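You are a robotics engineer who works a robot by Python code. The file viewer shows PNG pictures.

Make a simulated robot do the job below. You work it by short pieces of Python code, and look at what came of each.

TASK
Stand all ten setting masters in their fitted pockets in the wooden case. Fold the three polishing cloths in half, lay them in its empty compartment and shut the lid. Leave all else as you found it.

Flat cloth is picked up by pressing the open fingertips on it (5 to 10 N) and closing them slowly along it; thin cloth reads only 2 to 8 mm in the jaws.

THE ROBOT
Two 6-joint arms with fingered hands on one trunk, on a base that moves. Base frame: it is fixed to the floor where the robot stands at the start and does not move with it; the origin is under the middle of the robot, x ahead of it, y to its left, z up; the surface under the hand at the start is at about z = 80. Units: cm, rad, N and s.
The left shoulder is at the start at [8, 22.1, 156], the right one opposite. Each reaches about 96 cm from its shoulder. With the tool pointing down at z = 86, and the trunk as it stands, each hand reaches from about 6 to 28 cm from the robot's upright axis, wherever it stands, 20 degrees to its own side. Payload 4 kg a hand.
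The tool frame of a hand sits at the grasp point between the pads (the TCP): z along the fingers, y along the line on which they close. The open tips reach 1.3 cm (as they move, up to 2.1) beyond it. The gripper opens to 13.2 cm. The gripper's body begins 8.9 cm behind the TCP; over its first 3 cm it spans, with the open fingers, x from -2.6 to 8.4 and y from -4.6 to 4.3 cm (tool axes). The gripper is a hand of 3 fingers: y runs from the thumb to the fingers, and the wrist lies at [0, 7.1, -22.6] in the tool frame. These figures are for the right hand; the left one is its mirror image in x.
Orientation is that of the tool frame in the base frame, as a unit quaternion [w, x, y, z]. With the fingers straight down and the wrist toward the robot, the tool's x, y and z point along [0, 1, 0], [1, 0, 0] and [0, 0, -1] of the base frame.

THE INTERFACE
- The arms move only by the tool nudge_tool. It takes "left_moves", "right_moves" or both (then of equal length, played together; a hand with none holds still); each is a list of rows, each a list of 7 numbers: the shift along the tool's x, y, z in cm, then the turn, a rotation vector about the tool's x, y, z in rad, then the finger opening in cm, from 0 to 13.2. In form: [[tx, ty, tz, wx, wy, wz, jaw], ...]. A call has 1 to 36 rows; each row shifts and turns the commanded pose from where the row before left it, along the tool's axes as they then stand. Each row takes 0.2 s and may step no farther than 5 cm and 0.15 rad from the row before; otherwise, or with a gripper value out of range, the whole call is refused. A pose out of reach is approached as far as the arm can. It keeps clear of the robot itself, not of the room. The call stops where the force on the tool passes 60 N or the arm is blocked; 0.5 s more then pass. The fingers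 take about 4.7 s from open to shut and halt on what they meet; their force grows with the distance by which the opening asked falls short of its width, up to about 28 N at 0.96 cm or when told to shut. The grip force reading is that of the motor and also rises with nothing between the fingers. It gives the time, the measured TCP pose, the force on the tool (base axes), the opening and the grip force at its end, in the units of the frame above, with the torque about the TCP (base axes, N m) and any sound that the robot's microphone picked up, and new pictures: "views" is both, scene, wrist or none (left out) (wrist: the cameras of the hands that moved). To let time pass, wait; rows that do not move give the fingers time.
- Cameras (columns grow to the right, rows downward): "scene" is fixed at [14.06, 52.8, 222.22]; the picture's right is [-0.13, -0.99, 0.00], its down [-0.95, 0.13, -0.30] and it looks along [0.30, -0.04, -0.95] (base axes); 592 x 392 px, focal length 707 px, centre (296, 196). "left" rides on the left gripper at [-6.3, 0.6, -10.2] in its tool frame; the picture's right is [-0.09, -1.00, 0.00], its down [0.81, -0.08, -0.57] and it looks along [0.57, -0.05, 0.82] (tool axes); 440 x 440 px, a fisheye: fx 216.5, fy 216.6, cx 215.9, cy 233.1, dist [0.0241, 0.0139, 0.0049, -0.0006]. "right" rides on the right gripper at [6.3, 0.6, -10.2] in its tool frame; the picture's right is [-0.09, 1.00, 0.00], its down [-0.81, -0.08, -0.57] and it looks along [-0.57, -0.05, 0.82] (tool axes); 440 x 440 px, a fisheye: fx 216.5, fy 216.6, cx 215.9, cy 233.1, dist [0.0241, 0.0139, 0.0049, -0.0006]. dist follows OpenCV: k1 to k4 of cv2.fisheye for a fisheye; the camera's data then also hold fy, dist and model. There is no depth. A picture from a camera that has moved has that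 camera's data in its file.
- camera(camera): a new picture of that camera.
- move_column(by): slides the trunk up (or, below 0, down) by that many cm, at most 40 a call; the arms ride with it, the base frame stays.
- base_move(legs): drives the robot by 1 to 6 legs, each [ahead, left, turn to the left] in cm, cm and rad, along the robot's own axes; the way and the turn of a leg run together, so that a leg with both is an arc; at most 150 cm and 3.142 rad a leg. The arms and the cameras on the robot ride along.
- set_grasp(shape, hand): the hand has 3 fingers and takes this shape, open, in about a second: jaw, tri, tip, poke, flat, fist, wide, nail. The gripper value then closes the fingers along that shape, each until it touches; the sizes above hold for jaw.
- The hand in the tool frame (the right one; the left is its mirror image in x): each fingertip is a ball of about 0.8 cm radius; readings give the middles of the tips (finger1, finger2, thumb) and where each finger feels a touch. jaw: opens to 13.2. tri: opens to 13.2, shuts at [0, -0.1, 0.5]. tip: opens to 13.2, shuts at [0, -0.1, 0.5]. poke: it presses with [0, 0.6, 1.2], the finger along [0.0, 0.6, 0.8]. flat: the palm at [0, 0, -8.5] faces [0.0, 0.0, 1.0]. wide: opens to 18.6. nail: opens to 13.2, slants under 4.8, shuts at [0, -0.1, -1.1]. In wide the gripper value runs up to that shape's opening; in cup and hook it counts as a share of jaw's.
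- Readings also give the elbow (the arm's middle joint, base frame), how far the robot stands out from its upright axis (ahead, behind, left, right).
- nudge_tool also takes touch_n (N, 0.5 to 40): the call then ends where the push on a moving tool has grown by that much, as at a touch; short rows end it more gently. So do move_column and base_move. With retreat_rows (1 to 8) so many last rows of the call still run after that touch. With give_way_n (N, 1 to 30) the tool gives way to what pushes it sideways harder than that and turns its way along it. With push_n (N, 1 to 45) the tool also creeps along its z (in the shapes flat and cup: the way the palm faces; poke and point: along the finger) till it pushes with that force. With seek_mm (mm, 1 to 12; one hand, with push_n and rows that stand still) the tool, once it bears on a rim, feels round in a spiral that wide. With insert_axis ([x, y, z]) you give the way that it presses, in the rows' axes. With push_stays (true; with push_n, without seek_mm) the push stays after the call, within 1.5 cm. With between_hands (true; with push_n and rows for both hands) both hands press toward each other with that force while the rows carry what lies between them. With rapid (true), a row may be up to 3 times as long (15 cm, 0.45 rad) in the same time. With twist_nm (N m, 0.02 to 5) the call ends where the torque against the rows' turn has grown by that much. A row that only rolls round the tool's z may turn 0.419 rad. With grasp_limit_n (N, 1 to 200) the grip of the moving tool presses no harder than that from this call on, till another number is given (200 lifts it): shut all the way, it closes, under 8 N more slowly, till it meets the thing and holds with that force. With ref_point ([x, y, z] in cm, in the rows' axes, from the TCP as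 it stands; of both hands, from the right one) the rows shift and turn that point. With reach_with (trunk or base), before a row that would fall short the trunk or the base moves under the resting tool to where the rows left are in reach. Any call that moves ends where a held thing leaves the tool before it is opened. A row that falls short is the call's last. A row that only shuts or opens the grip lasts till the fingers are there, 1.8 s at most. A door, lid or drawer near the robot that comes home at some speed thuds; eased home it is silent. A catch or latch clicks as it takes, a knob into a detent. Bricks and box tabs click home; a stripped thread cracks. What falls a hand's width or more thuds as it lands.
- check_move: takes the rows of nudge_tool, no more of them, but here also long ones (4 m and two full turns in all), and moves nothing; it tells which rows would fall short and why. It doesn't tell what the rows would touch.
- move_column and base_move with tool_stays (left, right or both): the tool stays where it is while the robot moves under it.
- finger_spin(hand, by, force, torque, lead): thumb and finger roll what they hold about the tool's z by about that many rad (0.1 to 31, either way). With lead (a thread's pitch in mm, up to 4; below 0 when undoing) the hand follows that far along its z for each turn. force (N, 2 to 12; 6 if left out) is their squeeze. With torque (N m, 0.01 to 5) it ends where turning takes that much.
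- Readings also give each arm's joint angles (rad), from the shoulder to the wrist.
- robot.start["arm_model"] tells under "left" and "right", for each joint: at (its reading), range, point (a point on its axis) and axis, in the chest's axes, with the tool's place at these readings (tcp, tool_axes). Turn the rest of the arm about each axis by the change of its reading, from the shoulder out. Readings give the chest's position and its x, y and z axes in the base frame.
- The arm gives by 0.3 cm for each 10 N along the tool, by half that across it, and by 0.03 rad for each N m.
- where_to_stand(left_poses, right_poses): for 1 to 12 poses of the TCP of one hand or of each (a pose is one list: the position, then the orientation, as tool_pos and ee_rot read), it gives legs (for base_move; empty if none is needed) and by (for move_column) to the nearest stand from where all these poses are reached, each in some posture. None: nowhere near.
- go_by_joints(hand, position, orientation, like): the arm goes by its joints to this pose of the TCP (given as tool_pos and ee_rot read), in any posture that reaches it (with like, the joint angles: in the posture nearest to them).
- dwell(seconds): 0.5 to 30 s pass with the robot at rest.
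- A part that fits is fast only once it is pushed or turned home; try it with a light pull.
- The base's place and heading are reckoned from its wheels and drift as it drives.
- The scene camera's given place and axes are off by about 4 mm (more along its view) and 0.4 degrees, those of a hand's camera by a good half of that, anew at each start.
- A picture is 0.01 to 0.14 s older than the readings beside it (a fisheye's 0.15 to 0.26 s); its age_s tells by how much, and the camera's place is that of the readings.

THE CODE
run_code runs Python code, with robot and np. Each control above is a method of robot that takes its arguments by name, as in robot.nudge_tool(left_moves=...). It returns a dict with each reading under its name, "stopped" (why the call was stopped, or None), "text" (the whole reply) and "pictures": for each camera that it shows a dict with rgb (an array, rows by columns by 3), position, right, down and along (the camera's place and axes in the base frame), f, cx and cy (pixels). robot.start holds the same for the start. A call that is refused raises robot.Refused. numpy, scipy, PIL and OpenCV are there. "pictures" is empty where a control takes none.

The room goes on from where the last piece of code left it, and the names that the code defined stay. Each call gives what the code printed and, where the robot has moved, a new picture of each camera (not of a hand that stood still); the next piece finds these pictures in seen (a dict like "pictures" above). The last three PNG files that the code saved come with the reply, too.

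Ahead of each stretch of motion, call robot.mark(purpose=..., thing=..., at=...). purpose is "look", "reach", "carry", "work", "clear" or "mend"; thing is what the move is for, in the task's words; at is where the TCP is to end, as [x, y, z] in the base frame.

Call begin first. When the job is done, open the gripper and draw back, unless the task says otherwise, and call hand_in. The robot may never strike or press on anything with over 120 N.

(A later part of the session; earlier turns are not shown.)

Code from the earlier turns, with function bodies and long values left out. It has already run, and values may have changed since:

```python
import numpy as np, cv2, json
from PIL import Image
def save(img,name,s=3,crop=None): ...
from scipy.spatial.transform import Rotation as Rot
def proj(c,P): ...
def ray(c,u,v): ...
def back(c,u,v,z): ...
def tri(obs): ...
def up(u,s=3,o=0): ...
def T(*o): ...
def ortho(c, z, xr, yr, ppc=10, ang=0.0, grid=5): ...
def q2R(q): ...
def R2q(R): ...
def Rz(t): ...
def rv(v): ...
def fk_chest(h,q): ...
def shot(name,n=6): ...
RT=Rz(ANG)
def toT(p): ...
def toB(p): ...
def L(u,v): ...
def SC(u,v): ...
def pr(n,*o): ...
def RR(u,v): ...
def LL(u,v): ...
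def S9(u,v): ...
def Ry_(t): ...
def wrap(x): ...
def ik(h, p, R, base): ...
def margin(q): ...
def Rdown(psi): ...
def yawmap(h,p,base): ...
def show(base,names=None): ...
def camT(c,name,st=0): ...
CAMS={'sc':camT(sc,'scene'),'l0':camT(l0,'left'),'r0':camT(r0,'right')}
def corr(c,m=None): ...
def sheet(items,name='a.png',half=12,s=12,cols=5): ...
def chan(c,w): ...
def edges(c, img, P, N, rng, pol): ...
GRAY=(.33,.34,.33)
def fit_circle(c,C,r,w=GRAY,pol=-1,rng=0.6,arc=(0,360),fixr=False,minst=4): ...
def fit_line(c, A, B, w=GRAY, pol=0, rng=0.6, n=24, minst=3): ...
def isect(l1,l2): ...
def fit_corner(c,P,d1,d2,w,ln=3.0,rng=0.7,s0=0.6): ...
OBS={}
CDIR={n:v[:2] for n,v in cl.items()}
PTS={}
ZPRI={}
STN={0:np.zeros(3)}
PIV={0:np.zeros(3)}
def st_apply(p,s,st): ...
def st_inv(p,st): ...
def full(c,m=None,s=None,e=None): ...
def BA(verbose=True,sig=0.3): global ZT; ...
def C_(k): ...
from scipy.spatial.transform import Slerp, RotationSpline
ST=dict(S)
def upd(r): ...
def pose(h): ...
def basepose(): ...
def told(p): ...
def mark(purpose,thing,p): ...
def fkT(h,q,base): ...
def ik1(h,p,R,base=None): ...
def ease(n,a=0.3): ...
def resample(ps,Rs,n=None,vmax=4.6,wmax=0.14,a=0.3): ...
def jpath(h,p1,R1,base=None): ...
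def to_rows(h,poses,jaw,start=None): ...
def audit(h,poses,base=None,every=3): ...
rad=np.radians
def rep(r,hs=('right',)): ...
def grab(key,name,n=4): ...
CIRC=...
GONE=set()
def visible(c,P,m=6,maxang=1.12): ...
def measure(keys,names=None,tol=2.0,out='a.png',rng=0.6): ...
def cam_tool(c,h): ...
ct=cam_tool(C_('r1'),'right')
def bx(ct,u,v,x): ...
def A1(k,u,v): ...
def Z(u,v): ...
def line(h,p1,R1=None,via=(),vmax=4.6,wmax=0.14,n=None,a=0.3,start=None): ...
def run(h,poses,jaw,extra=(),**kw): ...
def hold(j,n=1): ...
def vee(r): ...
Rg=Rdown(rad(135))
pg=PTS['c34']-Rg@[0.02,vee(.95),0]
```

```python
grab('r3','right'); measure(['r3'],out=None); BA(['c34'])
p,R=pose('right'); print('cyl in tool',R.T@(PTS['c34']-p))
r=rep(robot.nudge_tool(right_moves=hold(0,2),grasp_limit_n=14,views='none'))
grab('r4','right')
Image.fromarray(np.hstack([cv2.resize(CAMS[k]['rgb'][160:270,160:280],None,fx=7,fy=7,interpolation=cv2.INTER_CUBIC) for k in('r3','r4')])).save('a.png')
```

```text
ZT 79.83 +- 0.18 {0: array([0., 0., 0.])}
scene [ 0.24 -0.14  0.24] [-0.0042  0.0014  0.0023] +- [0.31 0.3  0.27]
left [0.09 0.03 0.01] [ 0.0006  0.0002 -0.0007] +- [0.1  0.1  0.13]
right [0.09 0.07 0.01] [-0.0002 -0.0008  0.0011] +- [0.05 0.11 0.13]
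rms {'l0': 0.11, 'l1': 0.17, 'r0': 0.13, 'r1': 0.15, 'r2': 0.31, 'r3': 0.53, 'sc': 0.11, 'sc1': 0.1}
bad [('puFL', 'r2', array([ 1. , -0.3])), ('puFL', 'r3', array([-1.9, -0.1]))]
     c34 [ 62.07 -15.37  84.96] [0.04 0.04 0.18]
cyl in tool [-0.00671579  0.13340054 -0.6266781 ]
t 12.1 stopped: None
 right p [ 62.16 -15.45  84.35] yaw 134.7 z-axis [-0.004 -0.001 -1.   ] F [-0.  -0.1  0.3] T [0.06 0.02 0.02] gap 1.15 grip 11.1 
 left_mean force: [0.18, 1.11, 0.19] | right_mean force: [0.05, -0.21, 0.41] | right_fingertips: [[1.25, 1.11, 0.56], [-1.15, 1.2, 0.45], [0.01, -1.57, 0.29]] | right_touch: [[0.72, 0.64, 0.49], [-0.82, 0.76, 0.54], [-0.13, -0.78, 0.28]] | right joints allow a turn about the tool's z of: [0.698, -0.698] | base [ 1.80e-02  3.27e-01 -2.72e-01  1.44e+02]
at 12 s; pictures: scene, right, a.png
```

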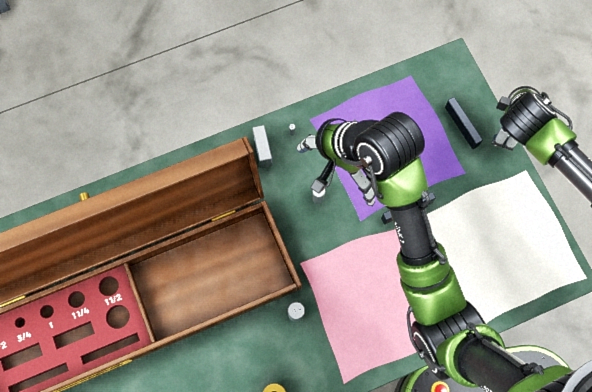

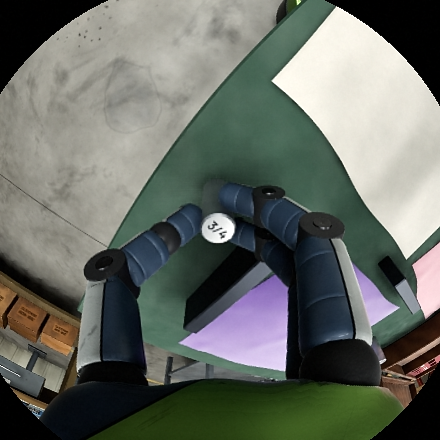

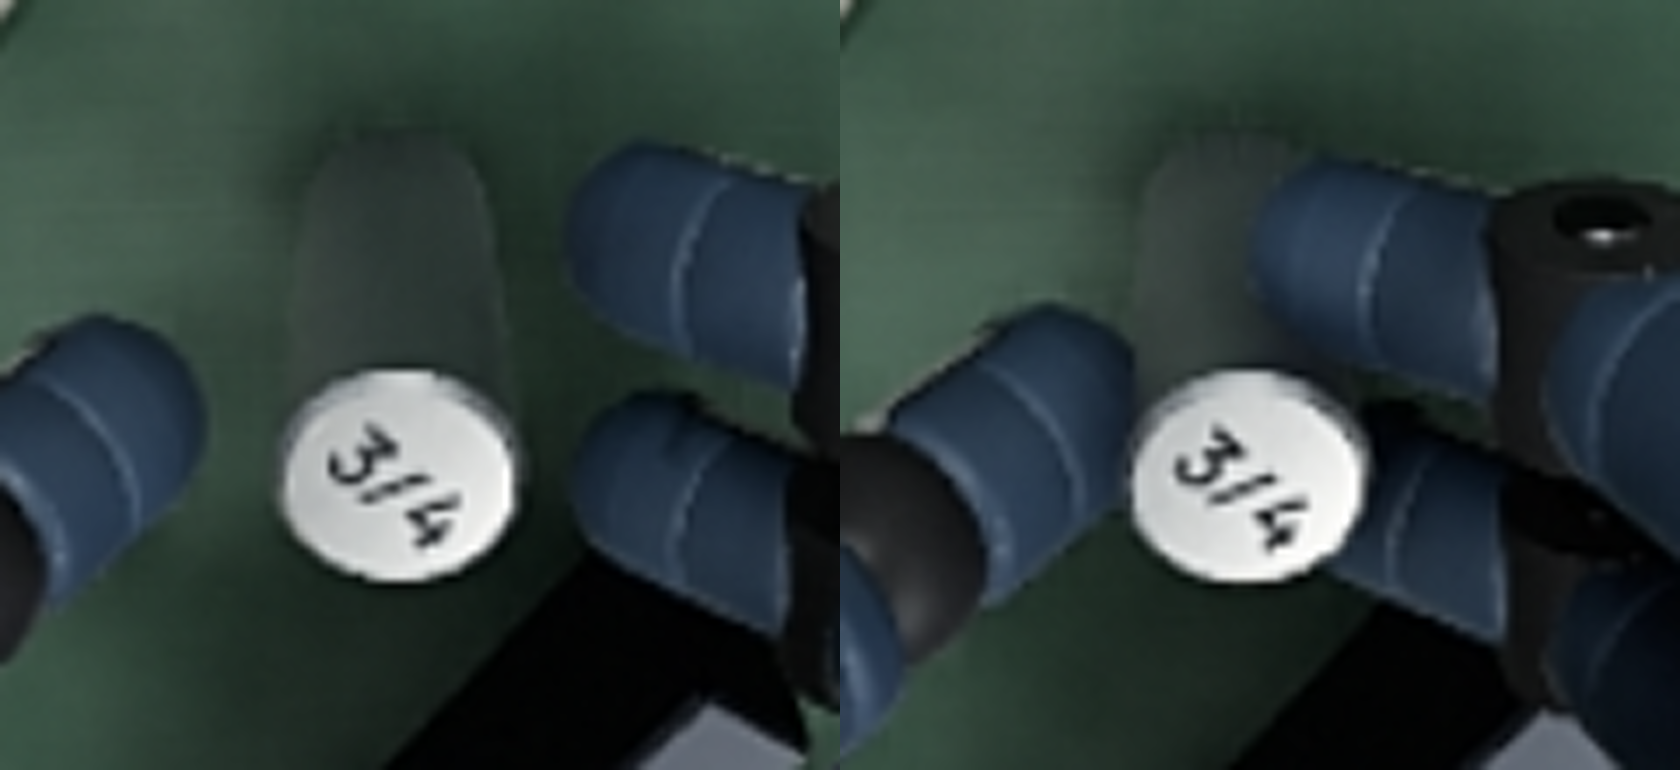

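```python
OBS.pop(('puFL','r3'),None); OBS.pop(('puFL','r2'),None)
def legs_to(target,n=3,bow=0.):
    b=basepose(); P=np.array(b[:2]); h=b[2]; out=[]; P0=P.copy(); h0=h
    for i in range(1,n+1):
        Q=P0+(np.array(target[:2])-P0)*i/n; 
        if i<n: Q=Q+[bow,0]
        th=(target[2]-h0)/n; d=Rz(-h)[:2,:2]@(Q-P)
        V=np.eye(2) if abs(th)<1e-6 else np.array([[np.sin(th),-(1-np.cos(th))],[1-np.cos(th),np.sin(th)]])/th
        v=np.linalg.solve(V,d); out.append([float(v[0]),float(v[1]),float(th)]); P=Q; h+=th
    return out
p,R=pose('right'); 
mark('carry','3/4 setting master',p+[0,0,11])
r=run('right',line('right',p+[0,0,11],vmax=3),0)
grab('r5','right')
LG=legs_to((-1,51,rad(45)),3,-0.5); print(np.round(LG,2))
mark('carry','3/4 setting master',[43,97,95])
r=rep(robot.base_move(legs=LG),('left','right'))
CUR=1; STN[1]=np.zeros(3); PIV[1]=np.array([45.,60.,0])
grab('r6','right'); grab('l6','left'); grab('sc6','scene',8)
save(CAMS['r6']['rgb'],'a.png',3); save(CAMS['l6']['rgb'],'b.png',3)
```

```text
t 13.6 stopped: None
 right p [ 62.13 -15.49  95.37] yaw 134.7 z-axis [-0.002 -0.001 -1.   ] F [-0.2 -0.1 -1.3] T [-0.   -0.04 -0.02] gap 1.07 grip 14.2 
 right_fingertips: [[1.17, 0.9, 0.46], [-1.15, 1.2, 0.45], [0.0, -1.34, 0.25]] | right_touch: [[0.62, 0.72, 0.44], [-0.73, 0.76, 0.45], [-0.08, -0.8, 0.27]] | right joints allow a turn about the tool's z of: [1.396, -0.698] | base [ 1.8000e-02  3.2700e-01 -2.7200e-01  1.4399e+02]
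[[-2.47 16.82  0.35]
 [ 3.98 16.51  0.35]
 [ 9.85 13.83  0.35]]
t 18.2 stopped: None
 left p [  8.18 115.1  108.14] yaw 271.4 z-axis [ 0.  0. -1.] F [-0.8  0.8  0. ] T [-0.12 -0.15  0.01] gap 13.2 grip 0.1
 right p [43.34 95.7  95.35] yaw 194.6 z-axis [ 0.  0. -1.] F [ 0.1  0.1 -1.1] T [-0.01  0.01  0.  ] gap 1.07 grip 14.0 
 left_fingertips: [[-1.14, 7.37, 0.49], [1.24, 7.47, 0.54], [0.04, -7.51, 0.47]] | right_fingertips: [[1.17, 0.9, 0.46], [-1.15, 1.2, 0.45], [0.0, -1.34, 0.25]] | right_touch: [[0.69, 0.62, 0.46], [-0.79, 0.71, 0.53], [-0.05, -0.66, 0.29]] | base [ -1.138  49.777   0.78  144.   ]
at 18 s; pictures: scene, right, left, a.png, b.png
```

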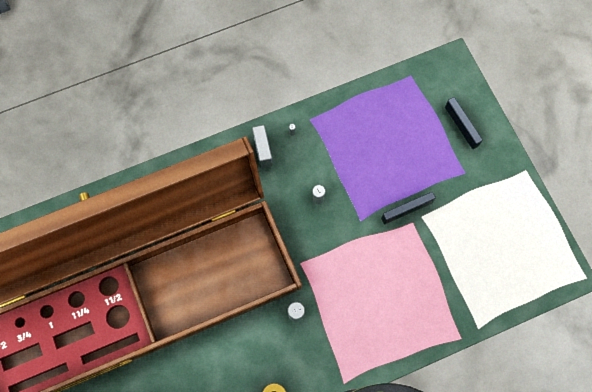

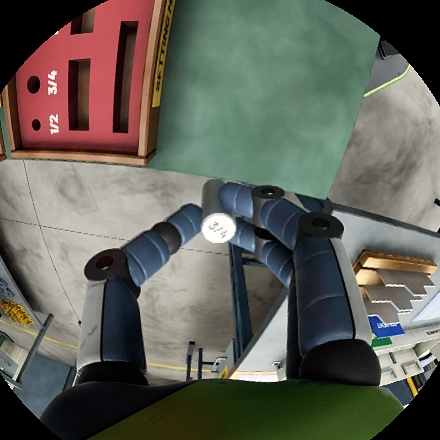

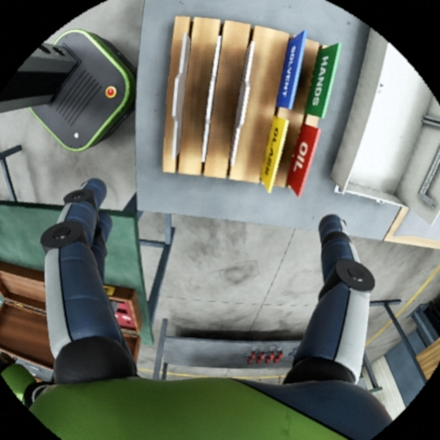

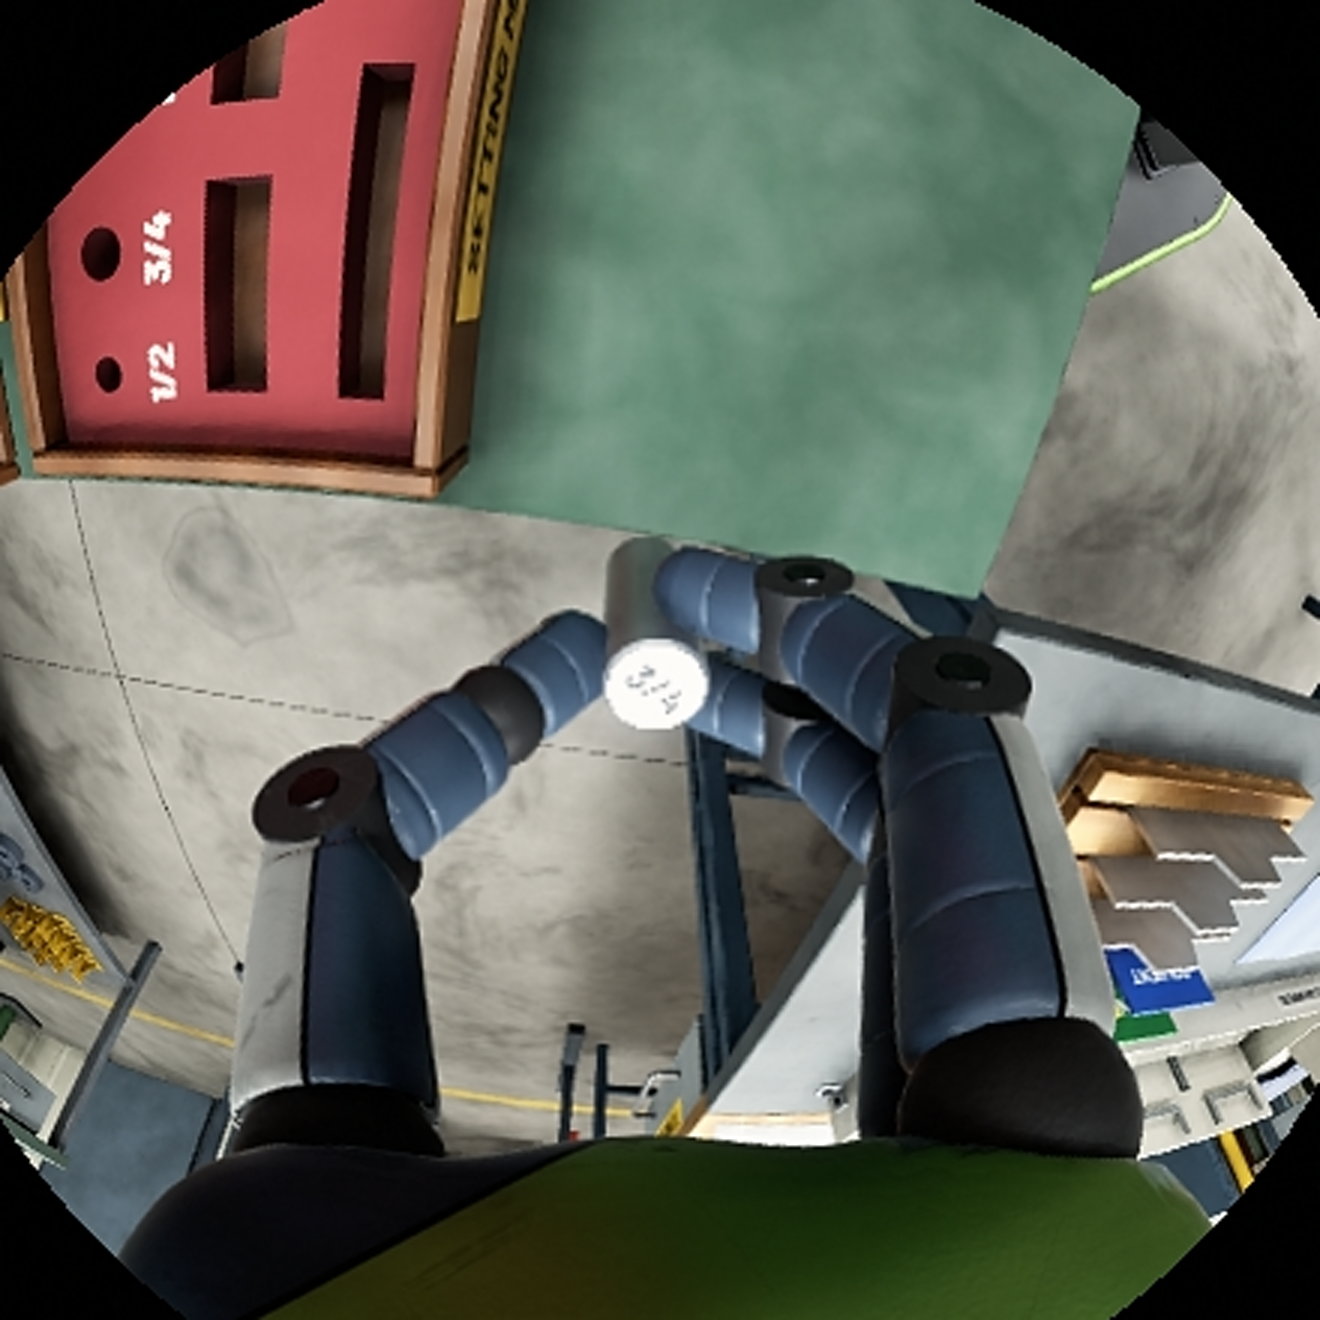

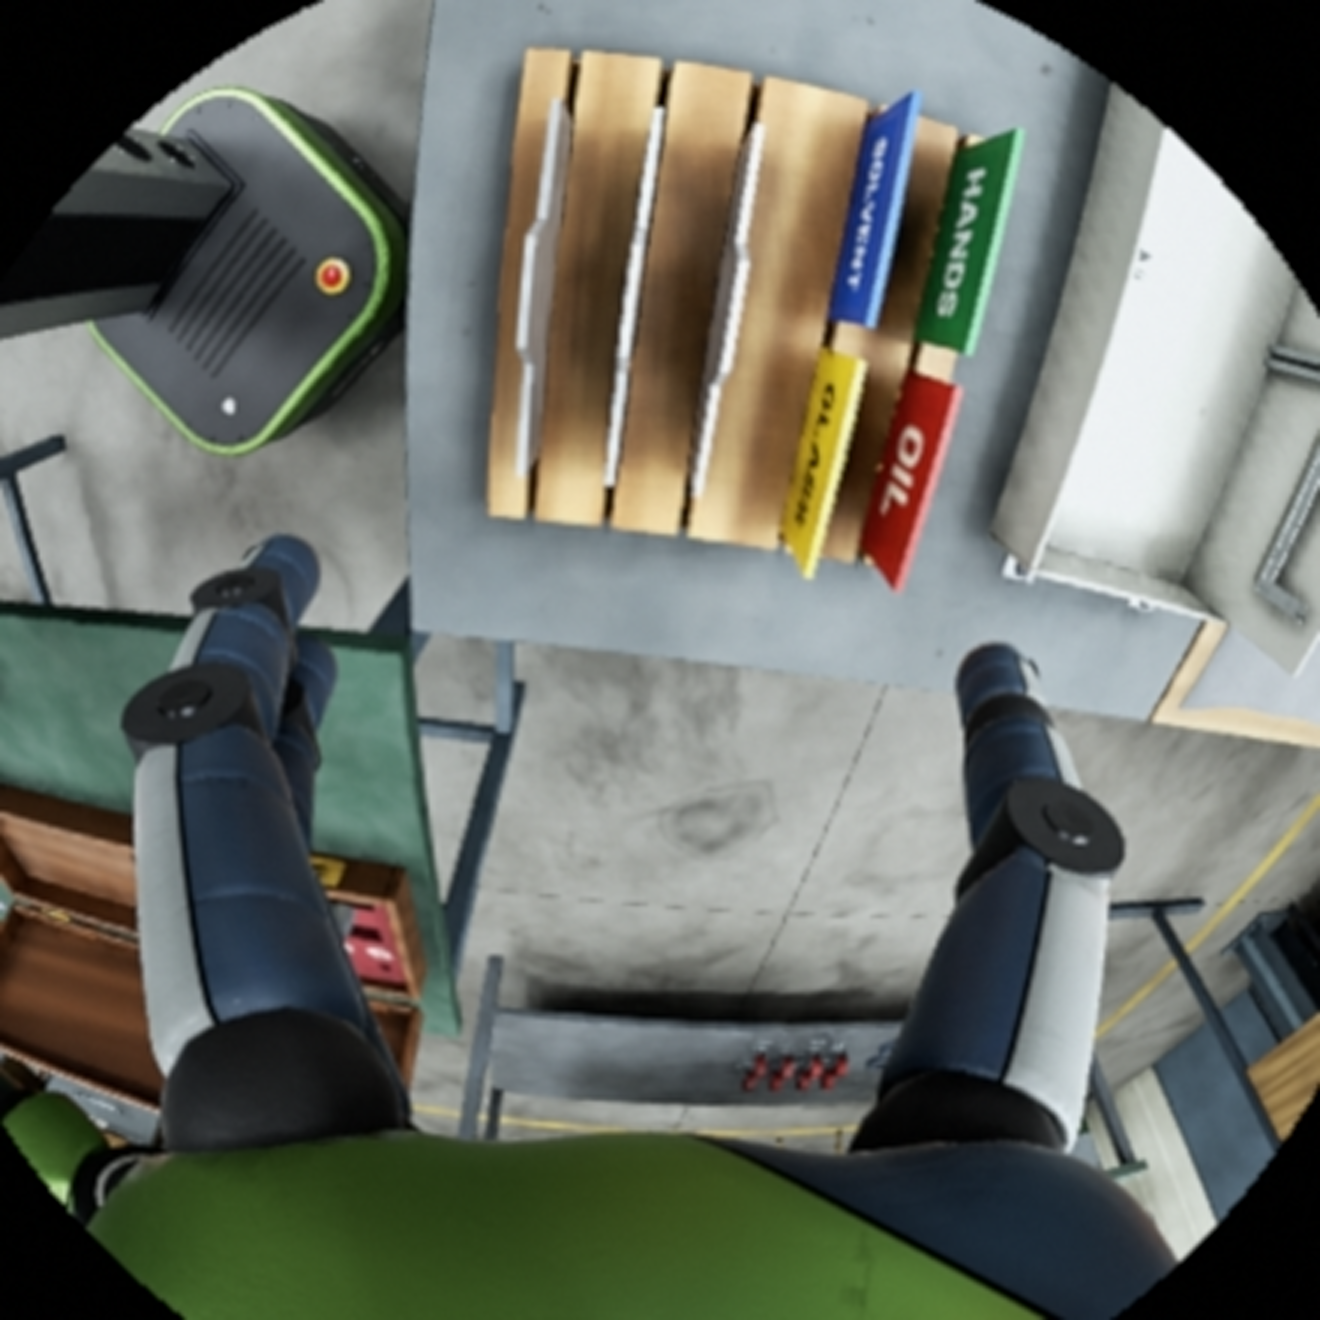

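```python
ims=[ortho(C_(k),79.9,(20,92),(25,110),7,0,10) for k in('sc6','l0','l6','r6')]
Image.fromarray(np.vstack([np.hstack(ims[:2]),np.hstack(ims[2:])])).save('a.png')
im=ortho(C_('sc6'),79.9,(78,92),(15,92),20,0,0).astype(float); im=np.clip((im-60)*2.2,0,255).astype(np.uint8)
Image.fromarray(im).save('b.png')
save(CAMS['l0']['rgb'],'c.png',14,(175,290,260,385))
```

```text
at 18 s; pictures: a.png, b.png, c.png
```

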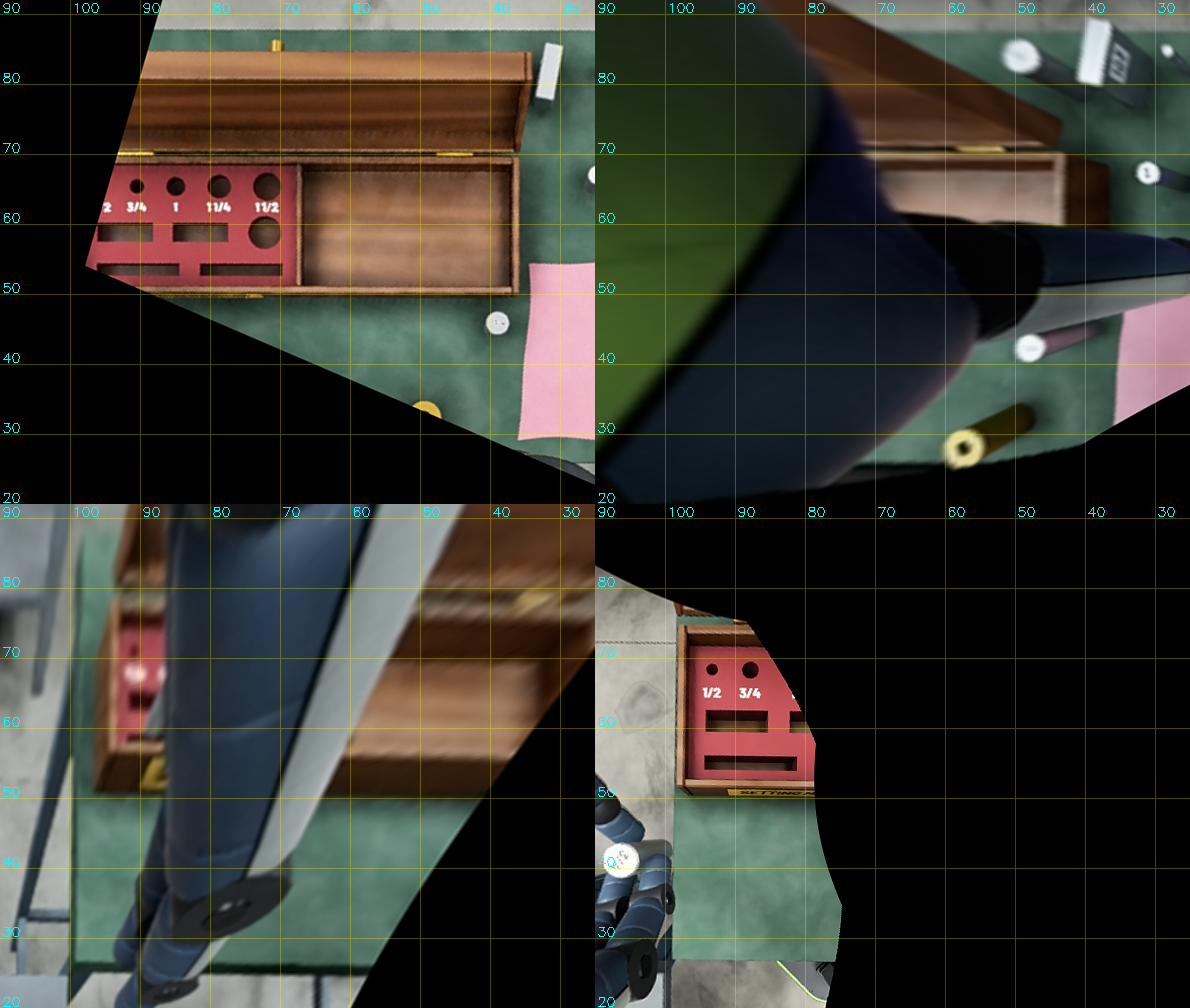

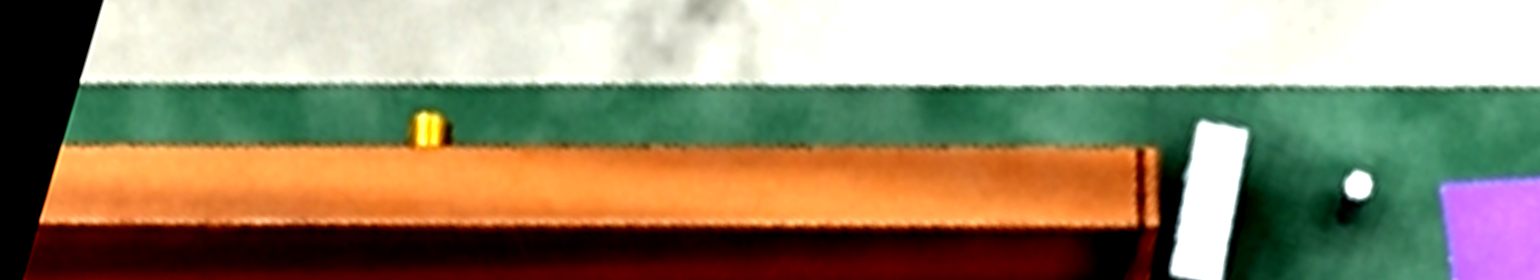

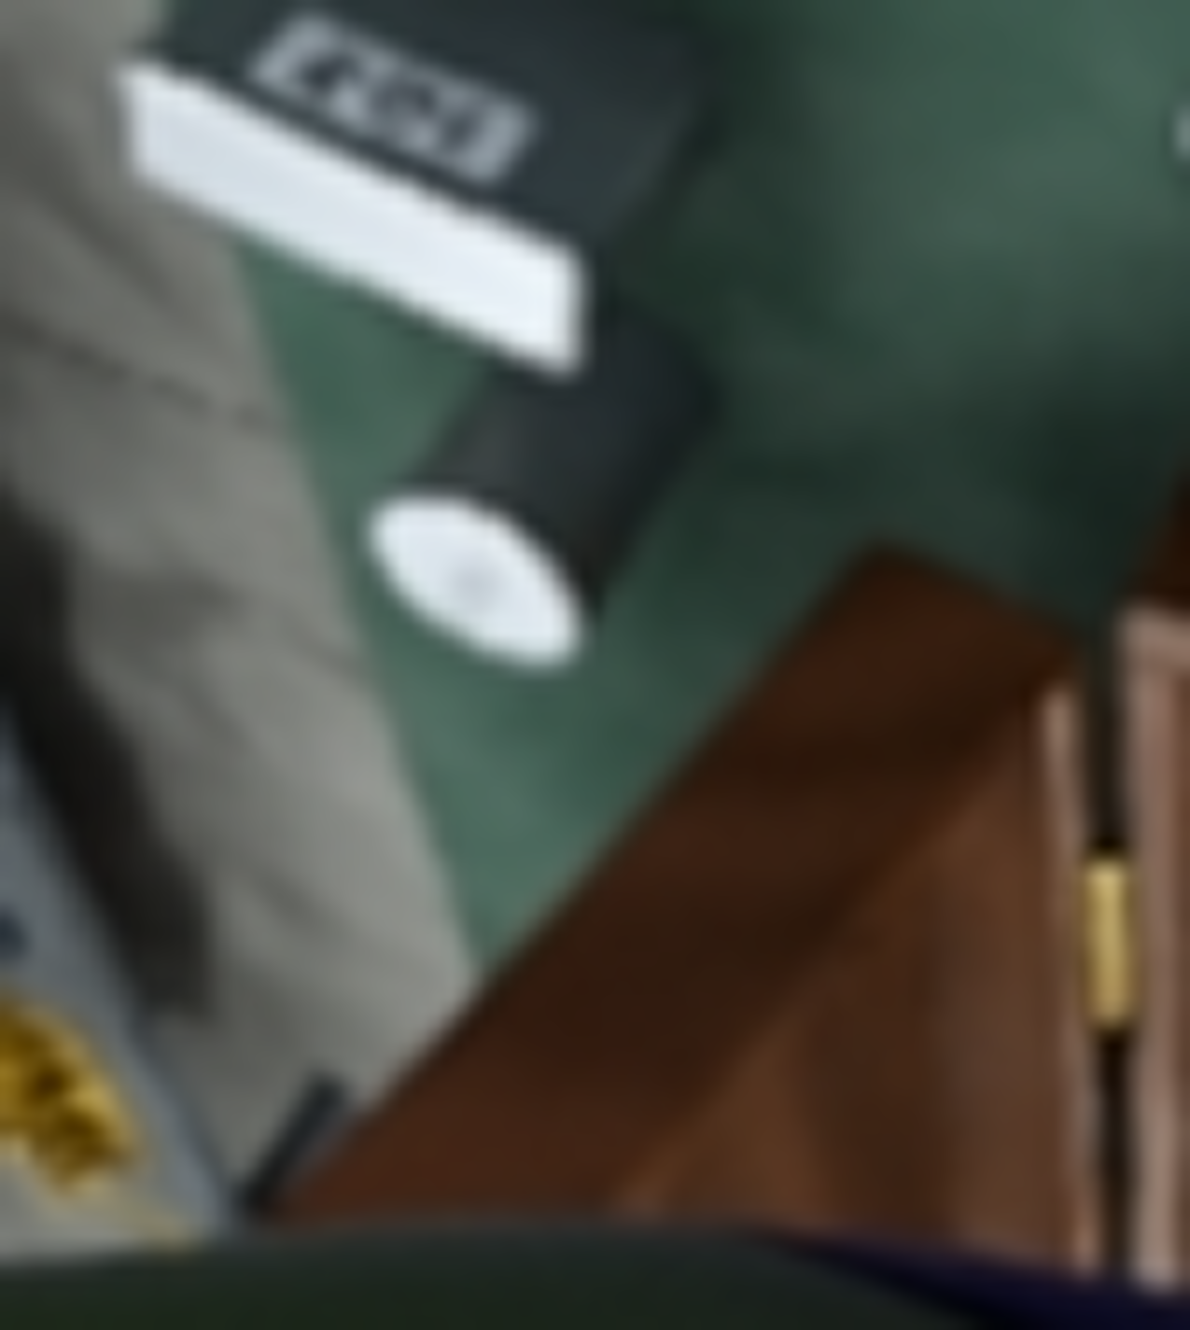

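```python
RED=(1,0,0)
def fit_rect(c,C,Ln,W,yaw,w=RED,pol=1,rng=0.5,sides=(0,1,2,3),inset=0.3):
    # pol=+1: value rises outward. long axis at angle yaw. returns 4 corners (or None each)
    C=np.array(C,float); u=np.array([np.cos(yaw),np.sin(yaw),0]); v=np.array([-u[1],u[0],0])
    K=[C+Ln/2*u+W/2*v,C+Ln/2*u-W/2*v,C-Ln/2*u-W/2*v,C-Ln/2*u+W/2*v]  # clockwise from above
    ls=[]
    for i in range(4):
        A,B=K[i],K[(i+1)%4]; d=(B-A)/np.linalg.norm(B-A)
        ls.append(fit_line(c,A+inset*d,B-inset*d,w,pol,rng) if i in sides else None)
    for i in(0,2):
        o=ls[1] or ls[3]
        if ls[i] is not None and o is not None:
            m=(ls[i][0]+ls[i][1])/2; d=np.cross([0,0,1],o[1]-o[0]); ls[i]=(m,m+d,ls[i][2])
    return [None if ls[i] is None or ls[i-1] is None else isect(ls[i-1],ls[i]) for i in range(4)],ls
cs=C_('sc6'); ZI=82.6; it=[]
PC={'P112':((980,414),1.96),'P114':((689,535),1.64),'P1':((422,644),1.32),'P34':((180,741),1.0),'Pring':((1061,692),2.3)}
for n,((u,v),r) in PC.items():
    f=fit_circle(cs,back(cs,up(u,9,0),up(v,9,240),ZI),r,RED,1); print(n,f['C'].round(2),round(f['r'],3),round(f['mad'],3))
    PTS[n]=f['C']; OBS[(n,'sc6')]=f['uv']; CIRC[n]=(r,RED,1); ZPRI[n]=('P112',0,0.02)
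ZPRI['P112']=('t',2.8,1.0)
PTS['P12']=PTS['P34']+[0,4.85,0]; CIRC['P12']=(0.69,RED,1); ZPRI['P12']=('P112',0,0.02)
RECT={}
for n,(a_,b_,Ln,W,sd) in {'Pb1':(58.2,80.9,7.72,2.64,(0,1,2,3)),'Pb2':(58.2,91.5,7.72,2.64,(0,1,2,3)),'Pp1':(53.0,75.2,11.55,1.7,(0,1,2,3)),'Pp2':(53.0,89.6,11.55,1.7,(0,1,2,3))}.items():
    K,ls=fit_rect(cs,[a_,b_,ZI],Ln,W,np.pi/2,sides=sd); print(n,[None if k is None else k.round(2)[:2] for k in K]); RECT[n]=(Ln,W,RED,1)
    for i,k in enumerate(K):
        ZPRI[n+'_%d'%i]=('P112',0,0.02)
        if k is not None:
            PTS[n+'_%d'%i]=k
            if visible(cs,k,3): OBS[(n+'_%d'%i,'sc6')]=proj(cs,k)[0]; it.append((n+'_%d'%i,cs,*proj(cs,k)[0]))
sheet(it,half=10,s=9,cols=8)
c=C_('r6')
for u,v in[(101,254),(109,374),(206,181),(271,176),(268,391),(206,391),(363,64),(415,64),(384,399),(339,397)]: print((u,v),back(c,up(u),up(v),ZI).round(2))
```

```text
P112 [64.68 71.43 82.6 ] 1.957 0.016
P114 [64.69 78.14 82.6 ] 1.641 0.01
P1 [64.71 84.22 82.6 ] 1.308 0.012
P34 [64.72 89.68 82.6 ] 0.98 0.008
Pring [58.25 71.74 82.6 ] 2.309 0.013
Pb1 [array([56.96, 84.66]), array([59.61, 84.66]), array([59.6, 76.9]), array([56.94, 76.9 ])]
Pb2 [None, None, array([59.62, 87.42]), array([56.95, 87.42])]
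Pp1 [array([52.21, 80.84]), array([53.91, 80.84]), array([53.9 , 69.31]), array([52.16, 69.31])]
Pp2 [None, None, array([53.93, 83.74]), array([52.19, 83.74])]
(101, 254) [65.74 88.05 82.6 ]
(109, 374) [65.8  92.91 82.6 ]
(206, 181) [60.58 85.81 82.6 ]
(271, 176) [57.84 85.85 82.6 ]
(268, 391) [57.87 93.74 82.6 ]
(206, 391) [60.76 93.74 82.6 ]
(363, 64) [54.73 82.09 82.6 ]
(415, 64) [52.92 82.15 82.6 ]
(384, 399) [53.06 93.89 82.6 ]
(339, 397) [54.85 93.9  82.6 ]
at 18 s; pictures: a.png
```

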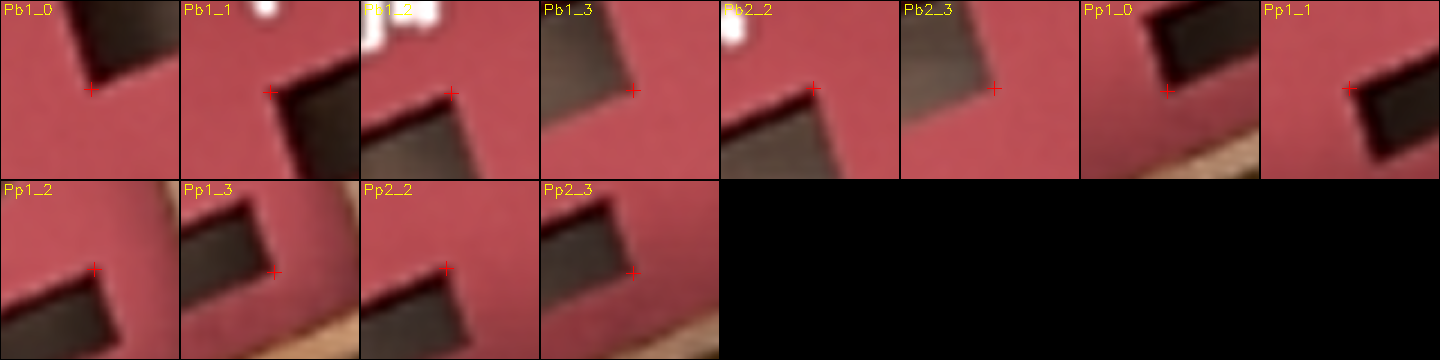

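```python
for n,l in(('Pb2',7.76),('Pp2',11.53)):
    PTS[n+'_0']=PTS[n+'_3']+[0,l,0]; PTS[n+'_1']=PTS[n+'_2']+[0,l,0]
STN[1]=np.array([-0.45,1.6,0.])
def rect_of(n):
    K=np.array([PTS[n+'_%d'%i] for i in range(4)]); d=(K[0]+K[1]-K[2]-K[3])/2
    return K.mean(0),np.linalg.norm(d),np.linalg.norm(K[0]+K[3]-K[1]-K[2])/2,np.arctan2(d[1],d[0])
def measure_rects(keys,names=None,tol=2.5,out='b.png',rng=0.5,dz=0):
    it=[]
    for k in keys:
        c=C_(k)
        for n in (names or RECT):
            if n in GONE: continue
            C,Ln,W,yaw=rect_of(n)
            if not any(visible(c,PTS[n+'_%d'%i],4) for i in range(4)): continue
            K,ls=fit_rect(c,C+[0,0,dz],Ln,W,yaw,RECT[n][2],RECT[n][3],rng)
            for i,P in enumerate(K):
                m=n+'_%d'%i
                if P is None or not visible(c,P,4) or max(ls[i][2],ls[i-1][2])>0.035: continue
                uv=proj(c,P)[0]; e=np.abs(uv-proj(c,PTS[m]+[0,0,dz])[0]).max()
                if e<tol: OBS[(m,k)]=uv; it.append(('%s %s %.1f'%(m,k,e),c,*uv))
    if it and out: sheet(it,out,half=10,s=9,cols=8)
for n in PTS:
    if n[0]=='P': PTS[n][2]=83.0
measure(['r6'],['P34','P12','P1'],tol=5); measure_rects(['r6'],tol=5)
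measure(['sc6'],[n for n in PTS if n in CDIR],out=None)
GONE.add('c34')
BA([n for n in PTS if n[0]=='P'])
```

```text
ZT 79.83 +- 0.18 {0: array([0., 0., 0.]), 1: array([-0.3926,  1.2803,  0.0104])}
scene [ 0.33 -0.19  0.16] [-0.0046  0.0007  0.0024] +- [0.3  0.28 0.26]
left [0.09 0.04 0.02] [ 0.0008  0.0003 -0.0009] +- [0.1  0.1  0.13]
right [0.09 0.05 0.  ] [-0.0012 -0.0009  0.0012] +- [0.05 0.11 0.13]
rms {'l0': 0.1, 'l1': 0.16, 'r0': 0.15, 'r1': 0.14, 'r2': 0.14, 'r3': 0.17, 'r6': 0.03, 'sc': 0.09, 'sc1': 0.09, 'sc6': 0.07}
      P1 [64.56 84.12 83.15] [0.19 0.21 0.27]
    P112 [64.53 71.36 83.15] [0.17 0.17 0.27]
    P114 [64.55 78.05 83.15] [0.18 0.19 0.27]
     P12 [64.6  94.33 83.15] [0.23 0.26 0.27]
     P34 [64.58 89.56 83.15] [0.21 0.23 0.27]
   Pb1_0 [56.82 84.57 83.15] [0.18 0.2  0.27]
   Pb1_1 [59.48 84.55 83.15] [0.19 0.2  0.27]
   Pb1_2 [59.47 76.82 83.15] [0.17 0.19 0.27]
   Pb1_3 [56.82 76.82 83.15] [0.17 0.19 0.27]
   Pb2_0 [56.85 95.09 83.15] [0.21 0.26 0.27]
   Pb2_1 [59.57 95.08 83.15] [0.21 0.26 0.27]
   Pb2_2 [59.52 87.3  83.15] [0.19 0.21 0.27]
   Pb2_3 [56.82 87.3  83.15] [0.18 0.21 0.27]
   Pp1_0 [52.1  80.75 83.15] [0.17 0.2  0.27]
   Pp1_1 [53.8  80.75 83.15] [0.18 0.18 0.27]
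   Pp1_2 [53.79 69.24 83.15] [0.16 0.17 0.27]
   Pp1_3 [52.06 69.24 83.15] [0.15 0.16 0.27]
   Pp2_0 [52.13 95.18 83.15] [0.2  0.26 0.27]
   Pp2_1 [53.9  95.17 83.15] [0.2  0.26 0.27]
   Pp2_2 [53.85 83.63 83.15] [0.17 0.2  0.27]
   Pp2_3 [52.07 83.63 83.15] [0.17 0.2  0.27]
   Pring [58.13 71.67 83.15] [0.16 0.17 0.27]
at 18 s; pictures: a.png, b.png
```

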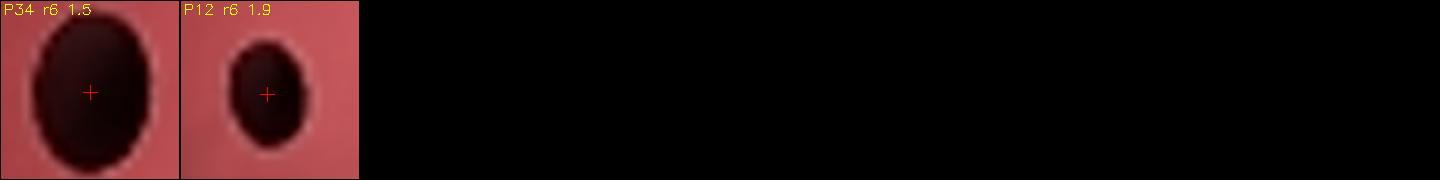

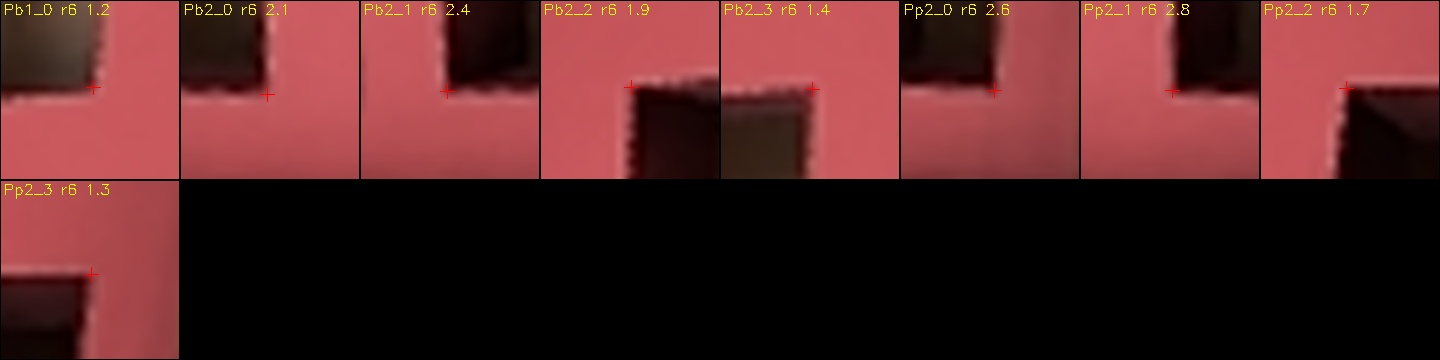

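```python
print('plate1 end',tri([A1('l6',519,475),A1('r6',1157,855)]))
print('plate1 tab',tri([A1('l6',519,343),A1('r6',1240,886)]))
print('plate3 tab',tri([A1('l6',722,375),A1('r6',1195,937)]))
print('blue',tri([A1('l6',921,92),A1('r6',1212,1000)]))
print('rack',tri([A1('l6',488,516),A1('r6',1088,750)]))
print('base',np.round(basepose(),3)); b=basepose(); print('shoulder R',np.array(b[:2])+Rz(b[2])[:2,:2]@[8.07,-22.09])
for cz in(144,140,137,134):
    bb=(*b[:3],cz); print(cz)
    for n,p,ps in[('P34',(64.6,89.6,85.2),205),('P12',(64.6,94.3,84.5),210),('bar2',(68,-9.7,83.3),95.6),('c12',(81.4,24.7,83.2),150),('blk',(80.3,32,84.3),259),('Pb1',(58.1,80.7,85.2),0),('bar1',(56,9.5,83.3),0),('Pp2',(53,89.4,85),180),('Pp1',(53,75,85),180),('c114',(45.2,39.3,84.4),160),('ring',(32.3,49.3,83.4),170)]:
        s=ik1('right',p,Rdown(rad(ps)),bb); print('   ',n,None if s is None else (np.delete(s[0],2).round(2),round(margin(s[0]),2),round(s[3],1),s[1].round(0)))
```

```text
plate1 end (array([ 10.29, 109.86,  86.21]), array([0.03, 0.03]))
plate1 tab (array([  3.43, 109.93,  88.59]), array([0.07, 0.07]))
plate3 tab (array([  2.94, 117.24,  88.48]), array([1.87, 1.87]))
blue (array([-10.86, 125.23,  88.35]), array([0.13, 0.13]))
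rack (array([ 14.71, 107.08,  80.65]), array([0.01, 0.01]))
base [ -1.421  50.578   0.79  144.   ]
shoulder R [19.95138249 40.76455574]
144
    P34 (array([-0.09,  0.68,  0.71, -0.4 , -0.79, -2.51]), np.float64(0.49), np.float64(69.8), array([ 37.,  61., 117.]))
    P12 None
    bar2 None
    c12 (array([ 1.01,  0.57,  0.85, -0.28, -0.77, -2.7 ]), np.float64(0.3), np.float64(68.4), array([ 43.,  36., 115.]))
    blk (array([ 1.05,  0.79,  0.48,  0.71, -1.38,  1.32]), np.float64(0.44), np.float64(71.5), array([ 48.,  33., 121.]))
    Pb1 (array([ 0.07,  0.72,  0.65,  0.47, -1.89,  0.75]), np.float64(0.11), np.float64(70.4), array([ 41.,  59., 118.]))
    bar1 (array([ 1.42,  0.44,  1.07, -0.44, -2.06, -0.73]), np.float64(-0.06), np.float64(65.5), array([ 36.,  29., 112.]))
    Pp2 (array([-0.29,  0.49,  1.03, -0.65, -1.23, -1.93]), np.float64(0.78), np.float64(66.1), array([ 30.,  59., 113.]))
    Pp1 (array([-0.13,  0.13,  1.56, -0.57, -1.27, -2.16]), np.float64(0.74), np.float64(56.3), array([ 25.,  48., 107.]))
    c114 (array([ 0.74, -0.53,  2.13, -0.31, -0.96, -2.65]), np.float64(0.35), np.float64(41.5), array([  4.,  40., 110.]))
    ring (array([-0.28, -0.74,  2.19, -0.69, -1.27, -1.75]), np.float64(0.37), np.float64(39.6), array([  9.,  21., 114.]))
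140
    P34 (array([-0.09,  0.64,  0.9 , -0.35, -0.92, -2.58]), np.float64(0.42), np.float64(67.9), array([ 36.,  60., 112.]))
    P12 (array([-0.12,  0.84,  0.53, -0.37, -0.74, -2.55]), np.float64(0.45), np.float64(71.2), array([ 39.,  65., 118.]))
    bar2 None
    c12 (array([ 1.01,  0.54,  1.02, -0.25, -0.9 , -2.75]), np.float64(0.25), np.float64(66.3), array([ 42.,  36., 110.]))
    blk (array([ 1.05,  0.71,  0.75,  0.7 , -1.53,  1.45]), np.float64(0.47), np.float64(69.5), array([ 46.,  34., 114.]))
    Pb1 (array([ 0.07,  0.67,  0.85,  0.5 , -2.03,  0.83]), np.float64(-0.03), np.float64(68.4), array([ 40.,  58., 113.]))
    bar1 (array([ 1.42,  0.42,  1.21, -0.48, -2.17, -0.79]), np.float64(-0.17), np.float64(63.3), array([ 35.,  30., 107.]))
    Pp2 (array([-0.29,  0.48,  1.17, -0.62, -1.33, -2.01]), np.float64(0.68), np.float64(64.0), array([ 30.,  59., 109.]))
    Pp1 (array([-0.13,  0.13,  1.67, -0.55, -1.37, -2.23]), np.float64(0.64), np.float64(53.8), array([ 25.,  48., 103.]))
    c114 (array([ 0.74, -0.54,  2.25, -0.29, -1.07, -2.69]), np.float64(0.31), np.float64(37.9), array([  4.,  40., 106.]))
    ring (array([-0.28, -0.76,  2.32, -0.67, -1.35, -1.82]), np.float64(0.25), np.float64(35.8), array([  9.,  21., 110.]))
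137
    P34 (array([-0.09,  0.63,  1.01, -0.33, -1.01, -2.62]), np.float64(0.38), np.float64(66.5), array([ 36.,  60., 109.]))
    P12 (array([-0.12,  0.79,  0.71, -0.33, -0.86, -2.62]), np.float64(0.38), np.float64(69.9), array([ 38.,  64., 113.]))
    bar2 (array([ 1.53,  0.88,  0.49, -0.58, -0.9 , -2.15]), np.float64(0.34), np.float64(71.4), array([ 43.,  20., 116.]))
    c12 (array([ 1.01,  0.53,  1.12, -0.23, -0.99, -2.78]), np.float64(0.22), np.float64(64.8), array([ 42.,  36., 107.]))
    blk (array([ 1.05,  0.69,  0.88,  0.7 , -1.61,  1.52]), np.float64(0.39), np.float64(68.1), array([ 46.,  34., 111.]))
    Pb1 (array([ 0.07,  0.66,  0.96,  0.52, -2.12,  0.89]), np.float64(-0.11), np.float64(67.0), array([ 39.,  58., 110.]))
    bar1 (array([ 1.42,  0.42,  1.3 , -0.51, -2.25, -0.84]), np.float64(-0.24), np.float64(61.7), array([ 35.,  30., 104.]))
    Pp2 (array([-0.29,  0.48,  1.26, -0.61, -1.4 , -2.06]), np.float64(0.61), np.float64(62.5), array([ 30.,  59., 106.]))
    Pp1 (array([-0.13,  0.15,  1.74, -0.54, -1.44, -2.27]), np.float64(0.57), np.float64(52.1), array([ 26.,  48., 100.]))
    c114 (array([ 0.74, -0.53,  2.33, -0.28, -1.16, -2.72]), np.float64(0.23), np.float64(35.3), array([  4.,  40., 103.]))
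    ring (array([-0.28, -0.77,  2.41, -0.66, -1.41, -1.87]), np.float64(0.16), np.float64(33.0), array([  9.,  20., 107.]))
134
    P34 (array([-0.09,  0.63,  1.09, -0.31, -1.1 , -2.65]), np.float64(0.35), np.float64(65.2), array([ 36.,  60., 106.]))
    P12 (array([-0.12,  0.77,  0.83, -0.3 , -0.96, -2.66]), np.float64(0.34), np.float64(68.6), array([ 38.,  64., 110.]))
    bar2 (array([ 1.53,  0.83,  0.68, -0.53, -1.02, -2.24]), np.float64(0.34), np.float64(70.1), array([ 42.,  20., 112.]))
    c12 (array([ 1.01,  0.53,  1.21, -0.22, -1.07, -2.8 ]), np.float64(0.2), np.float64(63.4), array([ 42.,  36., 104.]))
    blk (array([ 1.05,  0.68,  0.98,  0.7 , -1.69,  1.58]), np.float64(0.32), np.float64(66.8), array([ 46.,  34., 107.]))
    Pb1 (array([ 0.07,  0.66,  1.05,  0.55, -2.19,  0.94]), np.float64(-0.19), np.float64(65.8), array([ 39.,  58., 107.]))
    bar1 (array([ 1.42,  0.43,  1.38, -0.54, -2.32, -0.9 ]), np.float64(-0.32), np.float64(60.2), array([ 35.,  30., 102.]))
    Pp2 (array([-0.29,  0.49,  1.33, -0.61, -1.46, -2.11]), np.float64(0.54), np.float64(61.2), array([ 30.,  59., 103.]))
    Pp1 (array([-0.13,  0.17,  1.8 , -0.54, -1.51, -2.32]), np.float64(0.5), np.float64(50.5), array([26., 49., 98.]))
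    c114 (array([ 0.74, -0.51,  2.41, -0.27, -1.25, -2.74]), np.float64(0.15), np.float64(32.8), array([ 5., 40., 99.]))
    ring (array([-0.28, -0.77,  2.49, -0.66, -1.48, -1.92]), np.float64(0.07), np.float64(30.2), array([  9.,  20., 104.]))
at 18 s; pictures: none, as the robot has not moved
```

```python
def bez(h,ctrl,R1=None,dyaw=None,n=None,vmax=4.6,wmax=0.14,rspan=(0,1),start=None,a=0.3):
    p0,R0=start or pose(h); Cp=np.array([p0]+[np.array(c,float) for c in ctrl]); from scipy.special import comb
    t=np.linspace(0,1,121); m=len(Cp)-1
    ps=sum(comb(m,i)*(t**i*(1-t)**(m-i))[:,None]*Cp[i] for i in range(m+1))
    s=np.r_[0,np.cumsum(np.linalg.norm(np.diff(ps,axis=0),axis=1))]; s/=s[-1]
    u=np.clip((s-rspan[0])/(rspan[1]-rspan[0]),0,1); u=0.5*u+0.5*u*u*(3-2*u)
    R1=R0 if R1 is None else R1
    if dyaw is None: Rs=Slerp([0,1],Rot.from_matrix([R0,R1]))(u).as_matrix()
    else:
        sl=Slerp([0,1],Rot.from_matrix([R0,Rz(-dyaw)@R1]))(u).as_matrix(); Rs=[Rz(dyaw*x)@Q for x,Q in zip(u,sl)]
    return resample(ps,Rs,n=n,vmax=vmax,wmax=wmax,a=a)
def toolcam(k):
    c=CAMS[k]; d=corr(c); p,R=c['tool']; d['position']=R.T@(d['position']-p)
    for x in('right','down','along'): d[x]=R.T@d[x]
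    return d
# nominal camera pose in the tool frame (constant): average from readings
pt=toT(ST['right_tool_pos']); Rt=RT.T@q2R(ST['right_ee_rot']); c=CAMS['r6']
CT={'position':Rt.T@(c['position']-pt),**{x:Rt.T@c[x] for x in('right','down','along')}}; print({k:v.round(4) for k,v in CT.items()})
FL=np.diag([1,-1,-1.])
def handcam(k):  # camera in a flipped tool frame (x, -y, -z), so that 'up' is +z
    d=dict(CAMS[k]); d.update(CT); d=corr(d)
    for x in('position','right','down','along'): d[x]=FL@d[x]
    return d
for k in('r3','r4','r5','r6'):
    f=fit_circle(handcam(k),[0,-.15,.62],.9,GRAY,-1,0.4); print(k,(FL@f['C']).round(3),round(f['r'],3),round(f['mad'],3))
Rp=Rdown(rad(203)); off=np.array([0,0.15,4.48]); pp=PTS['P34']+[0,0,1.0]-Rp@off
P_=bez('right',[pp+[-3,1,6.5],pp+[0,0,4],pp],Rp,vmax=3.5); audit('right',P_)
mark('carry','3/4 setting master',pp)
r=run('right',P_,0); print(pp)
grab('r7','right'); grab('sc7','scene'); save(CAMS['r7']['rgb'],'c.png',3)
measure(['r7'],['P12','P1','P114','P112','Pring'],tol=5); measure_rects(['r7'],tol=5); BA(['P34'])
```

```text
{'position': array([  6.318 ,   0.6568, -10.14  ]), 'right': array([-9.240e-02,  9.957e-01,  2.000e-04]), 'down': array([-0.8151, -0.0756, -0.5744]), 'along': array([-0.572 , -0.0533,  0.8185])}
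r3 [-0.098  0.165 -0.62 ] 0.937 0.025
r4 [-0.198  0.22  -0.62 ] 0.884 0.012
r5 [-0.19   0.274 -0.62 ] 0.888 0.019
r6 [-0.115  0.249 -0.62 ] 0.948 0.017
0 tcp [43.4 96.7 95.3] q [-0.48  0.53  1.27 -0.58 -1.41 -2.16] m 0.60 D 62.3 el [ 27.  62. 114.] wr [ 37.  95. 118.]
3 tcp [50.5 94.3 95.1] q [-0.35  0.54  1.25 -0.52 -1.31 -2.3 ] m 0.69 D 62.5 el [ 29.  61. 114.] wr [ 44.  92. 118.]
6 tcp [59.5 91.4 93.8] q [-0.18  0.58  1.14 -0.41 -1.15 -2.48] m 0.53 D 64.5 el [ 33.  60. 115.] wr [ 53.  89. 116.]
9 tcp [64.7 89.6 89.5] q [-0.09  0.65  0.9  -0.38 -0.94 -2.53] m 0.47 D 67.9 el [ 36.  61. 116.] wr [ 58.  87. 112.]
10 tcp [64.7 89.6 88.6] q [-0.09  0.66  0.86 -0.38 -0.91 -2.52] m 0.48 D 68.3 el [ 37.  61. 117.] wr [ 58.  87. 111.]
t 20.8 stopped: None
 right p [64.73 89.67 88.54] yaw 202.9 z-axis [ 0.001  0.002 -1.   ] F [-0.1  0.  -0.6] T [-0.01 -0.01  0.  ] gap 1.07 grip 14.2 
 right_fingertips: [[1.17, 0.9, 0.46], [-1.15, 1.2, 0.45], [0.0, -1.34, 0.25]] | right_touch: [[0.7, 0.59, 0.52], [-0.83, 0.7, 0.44], [-0.08, -0.8, 0.25]] | right joints allow a turn about the tool's z of: [0.698, -0.349] | base [ -1.421  50.578   0.79  144.   ]
[64.71410142 89.61748082 88.63146585]
ZT 79.91 +- 0.17 {0: array([0., 0., 0.]), 1: array([-0.4742,  1.1426,  0.0114])}
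scene [ 0.32 -0.16  0.22] [-0.0044  0.0011  0.0013] +- [0.29 0.28 0.24]
left [ 0.06  0.06 -0.03] [ 0.0006  0.0007 -0.0017] +- [0.1  0.09 0.13]
right [ 0.07  0.07 -0.04] [-0.0018  0.0004  0.0005] +- [0.05 0.1  0.13]
rms {'l0': 0.1, 'l1': 0.16, 'r0': 0.17, 'r1': 0.15, 'r2': 0.14, 'r3': 0.17, 'r6': 0.05, 'r7': 0.07, 'sc': 0.09, 'sc1': 0.09, 'sc6': 0.11}
     P34 [64.53 89.53 83.06] [0.17 0.17 0.18]
at 21 s; pictures: scene, right, c.png, a.png, b.png
```

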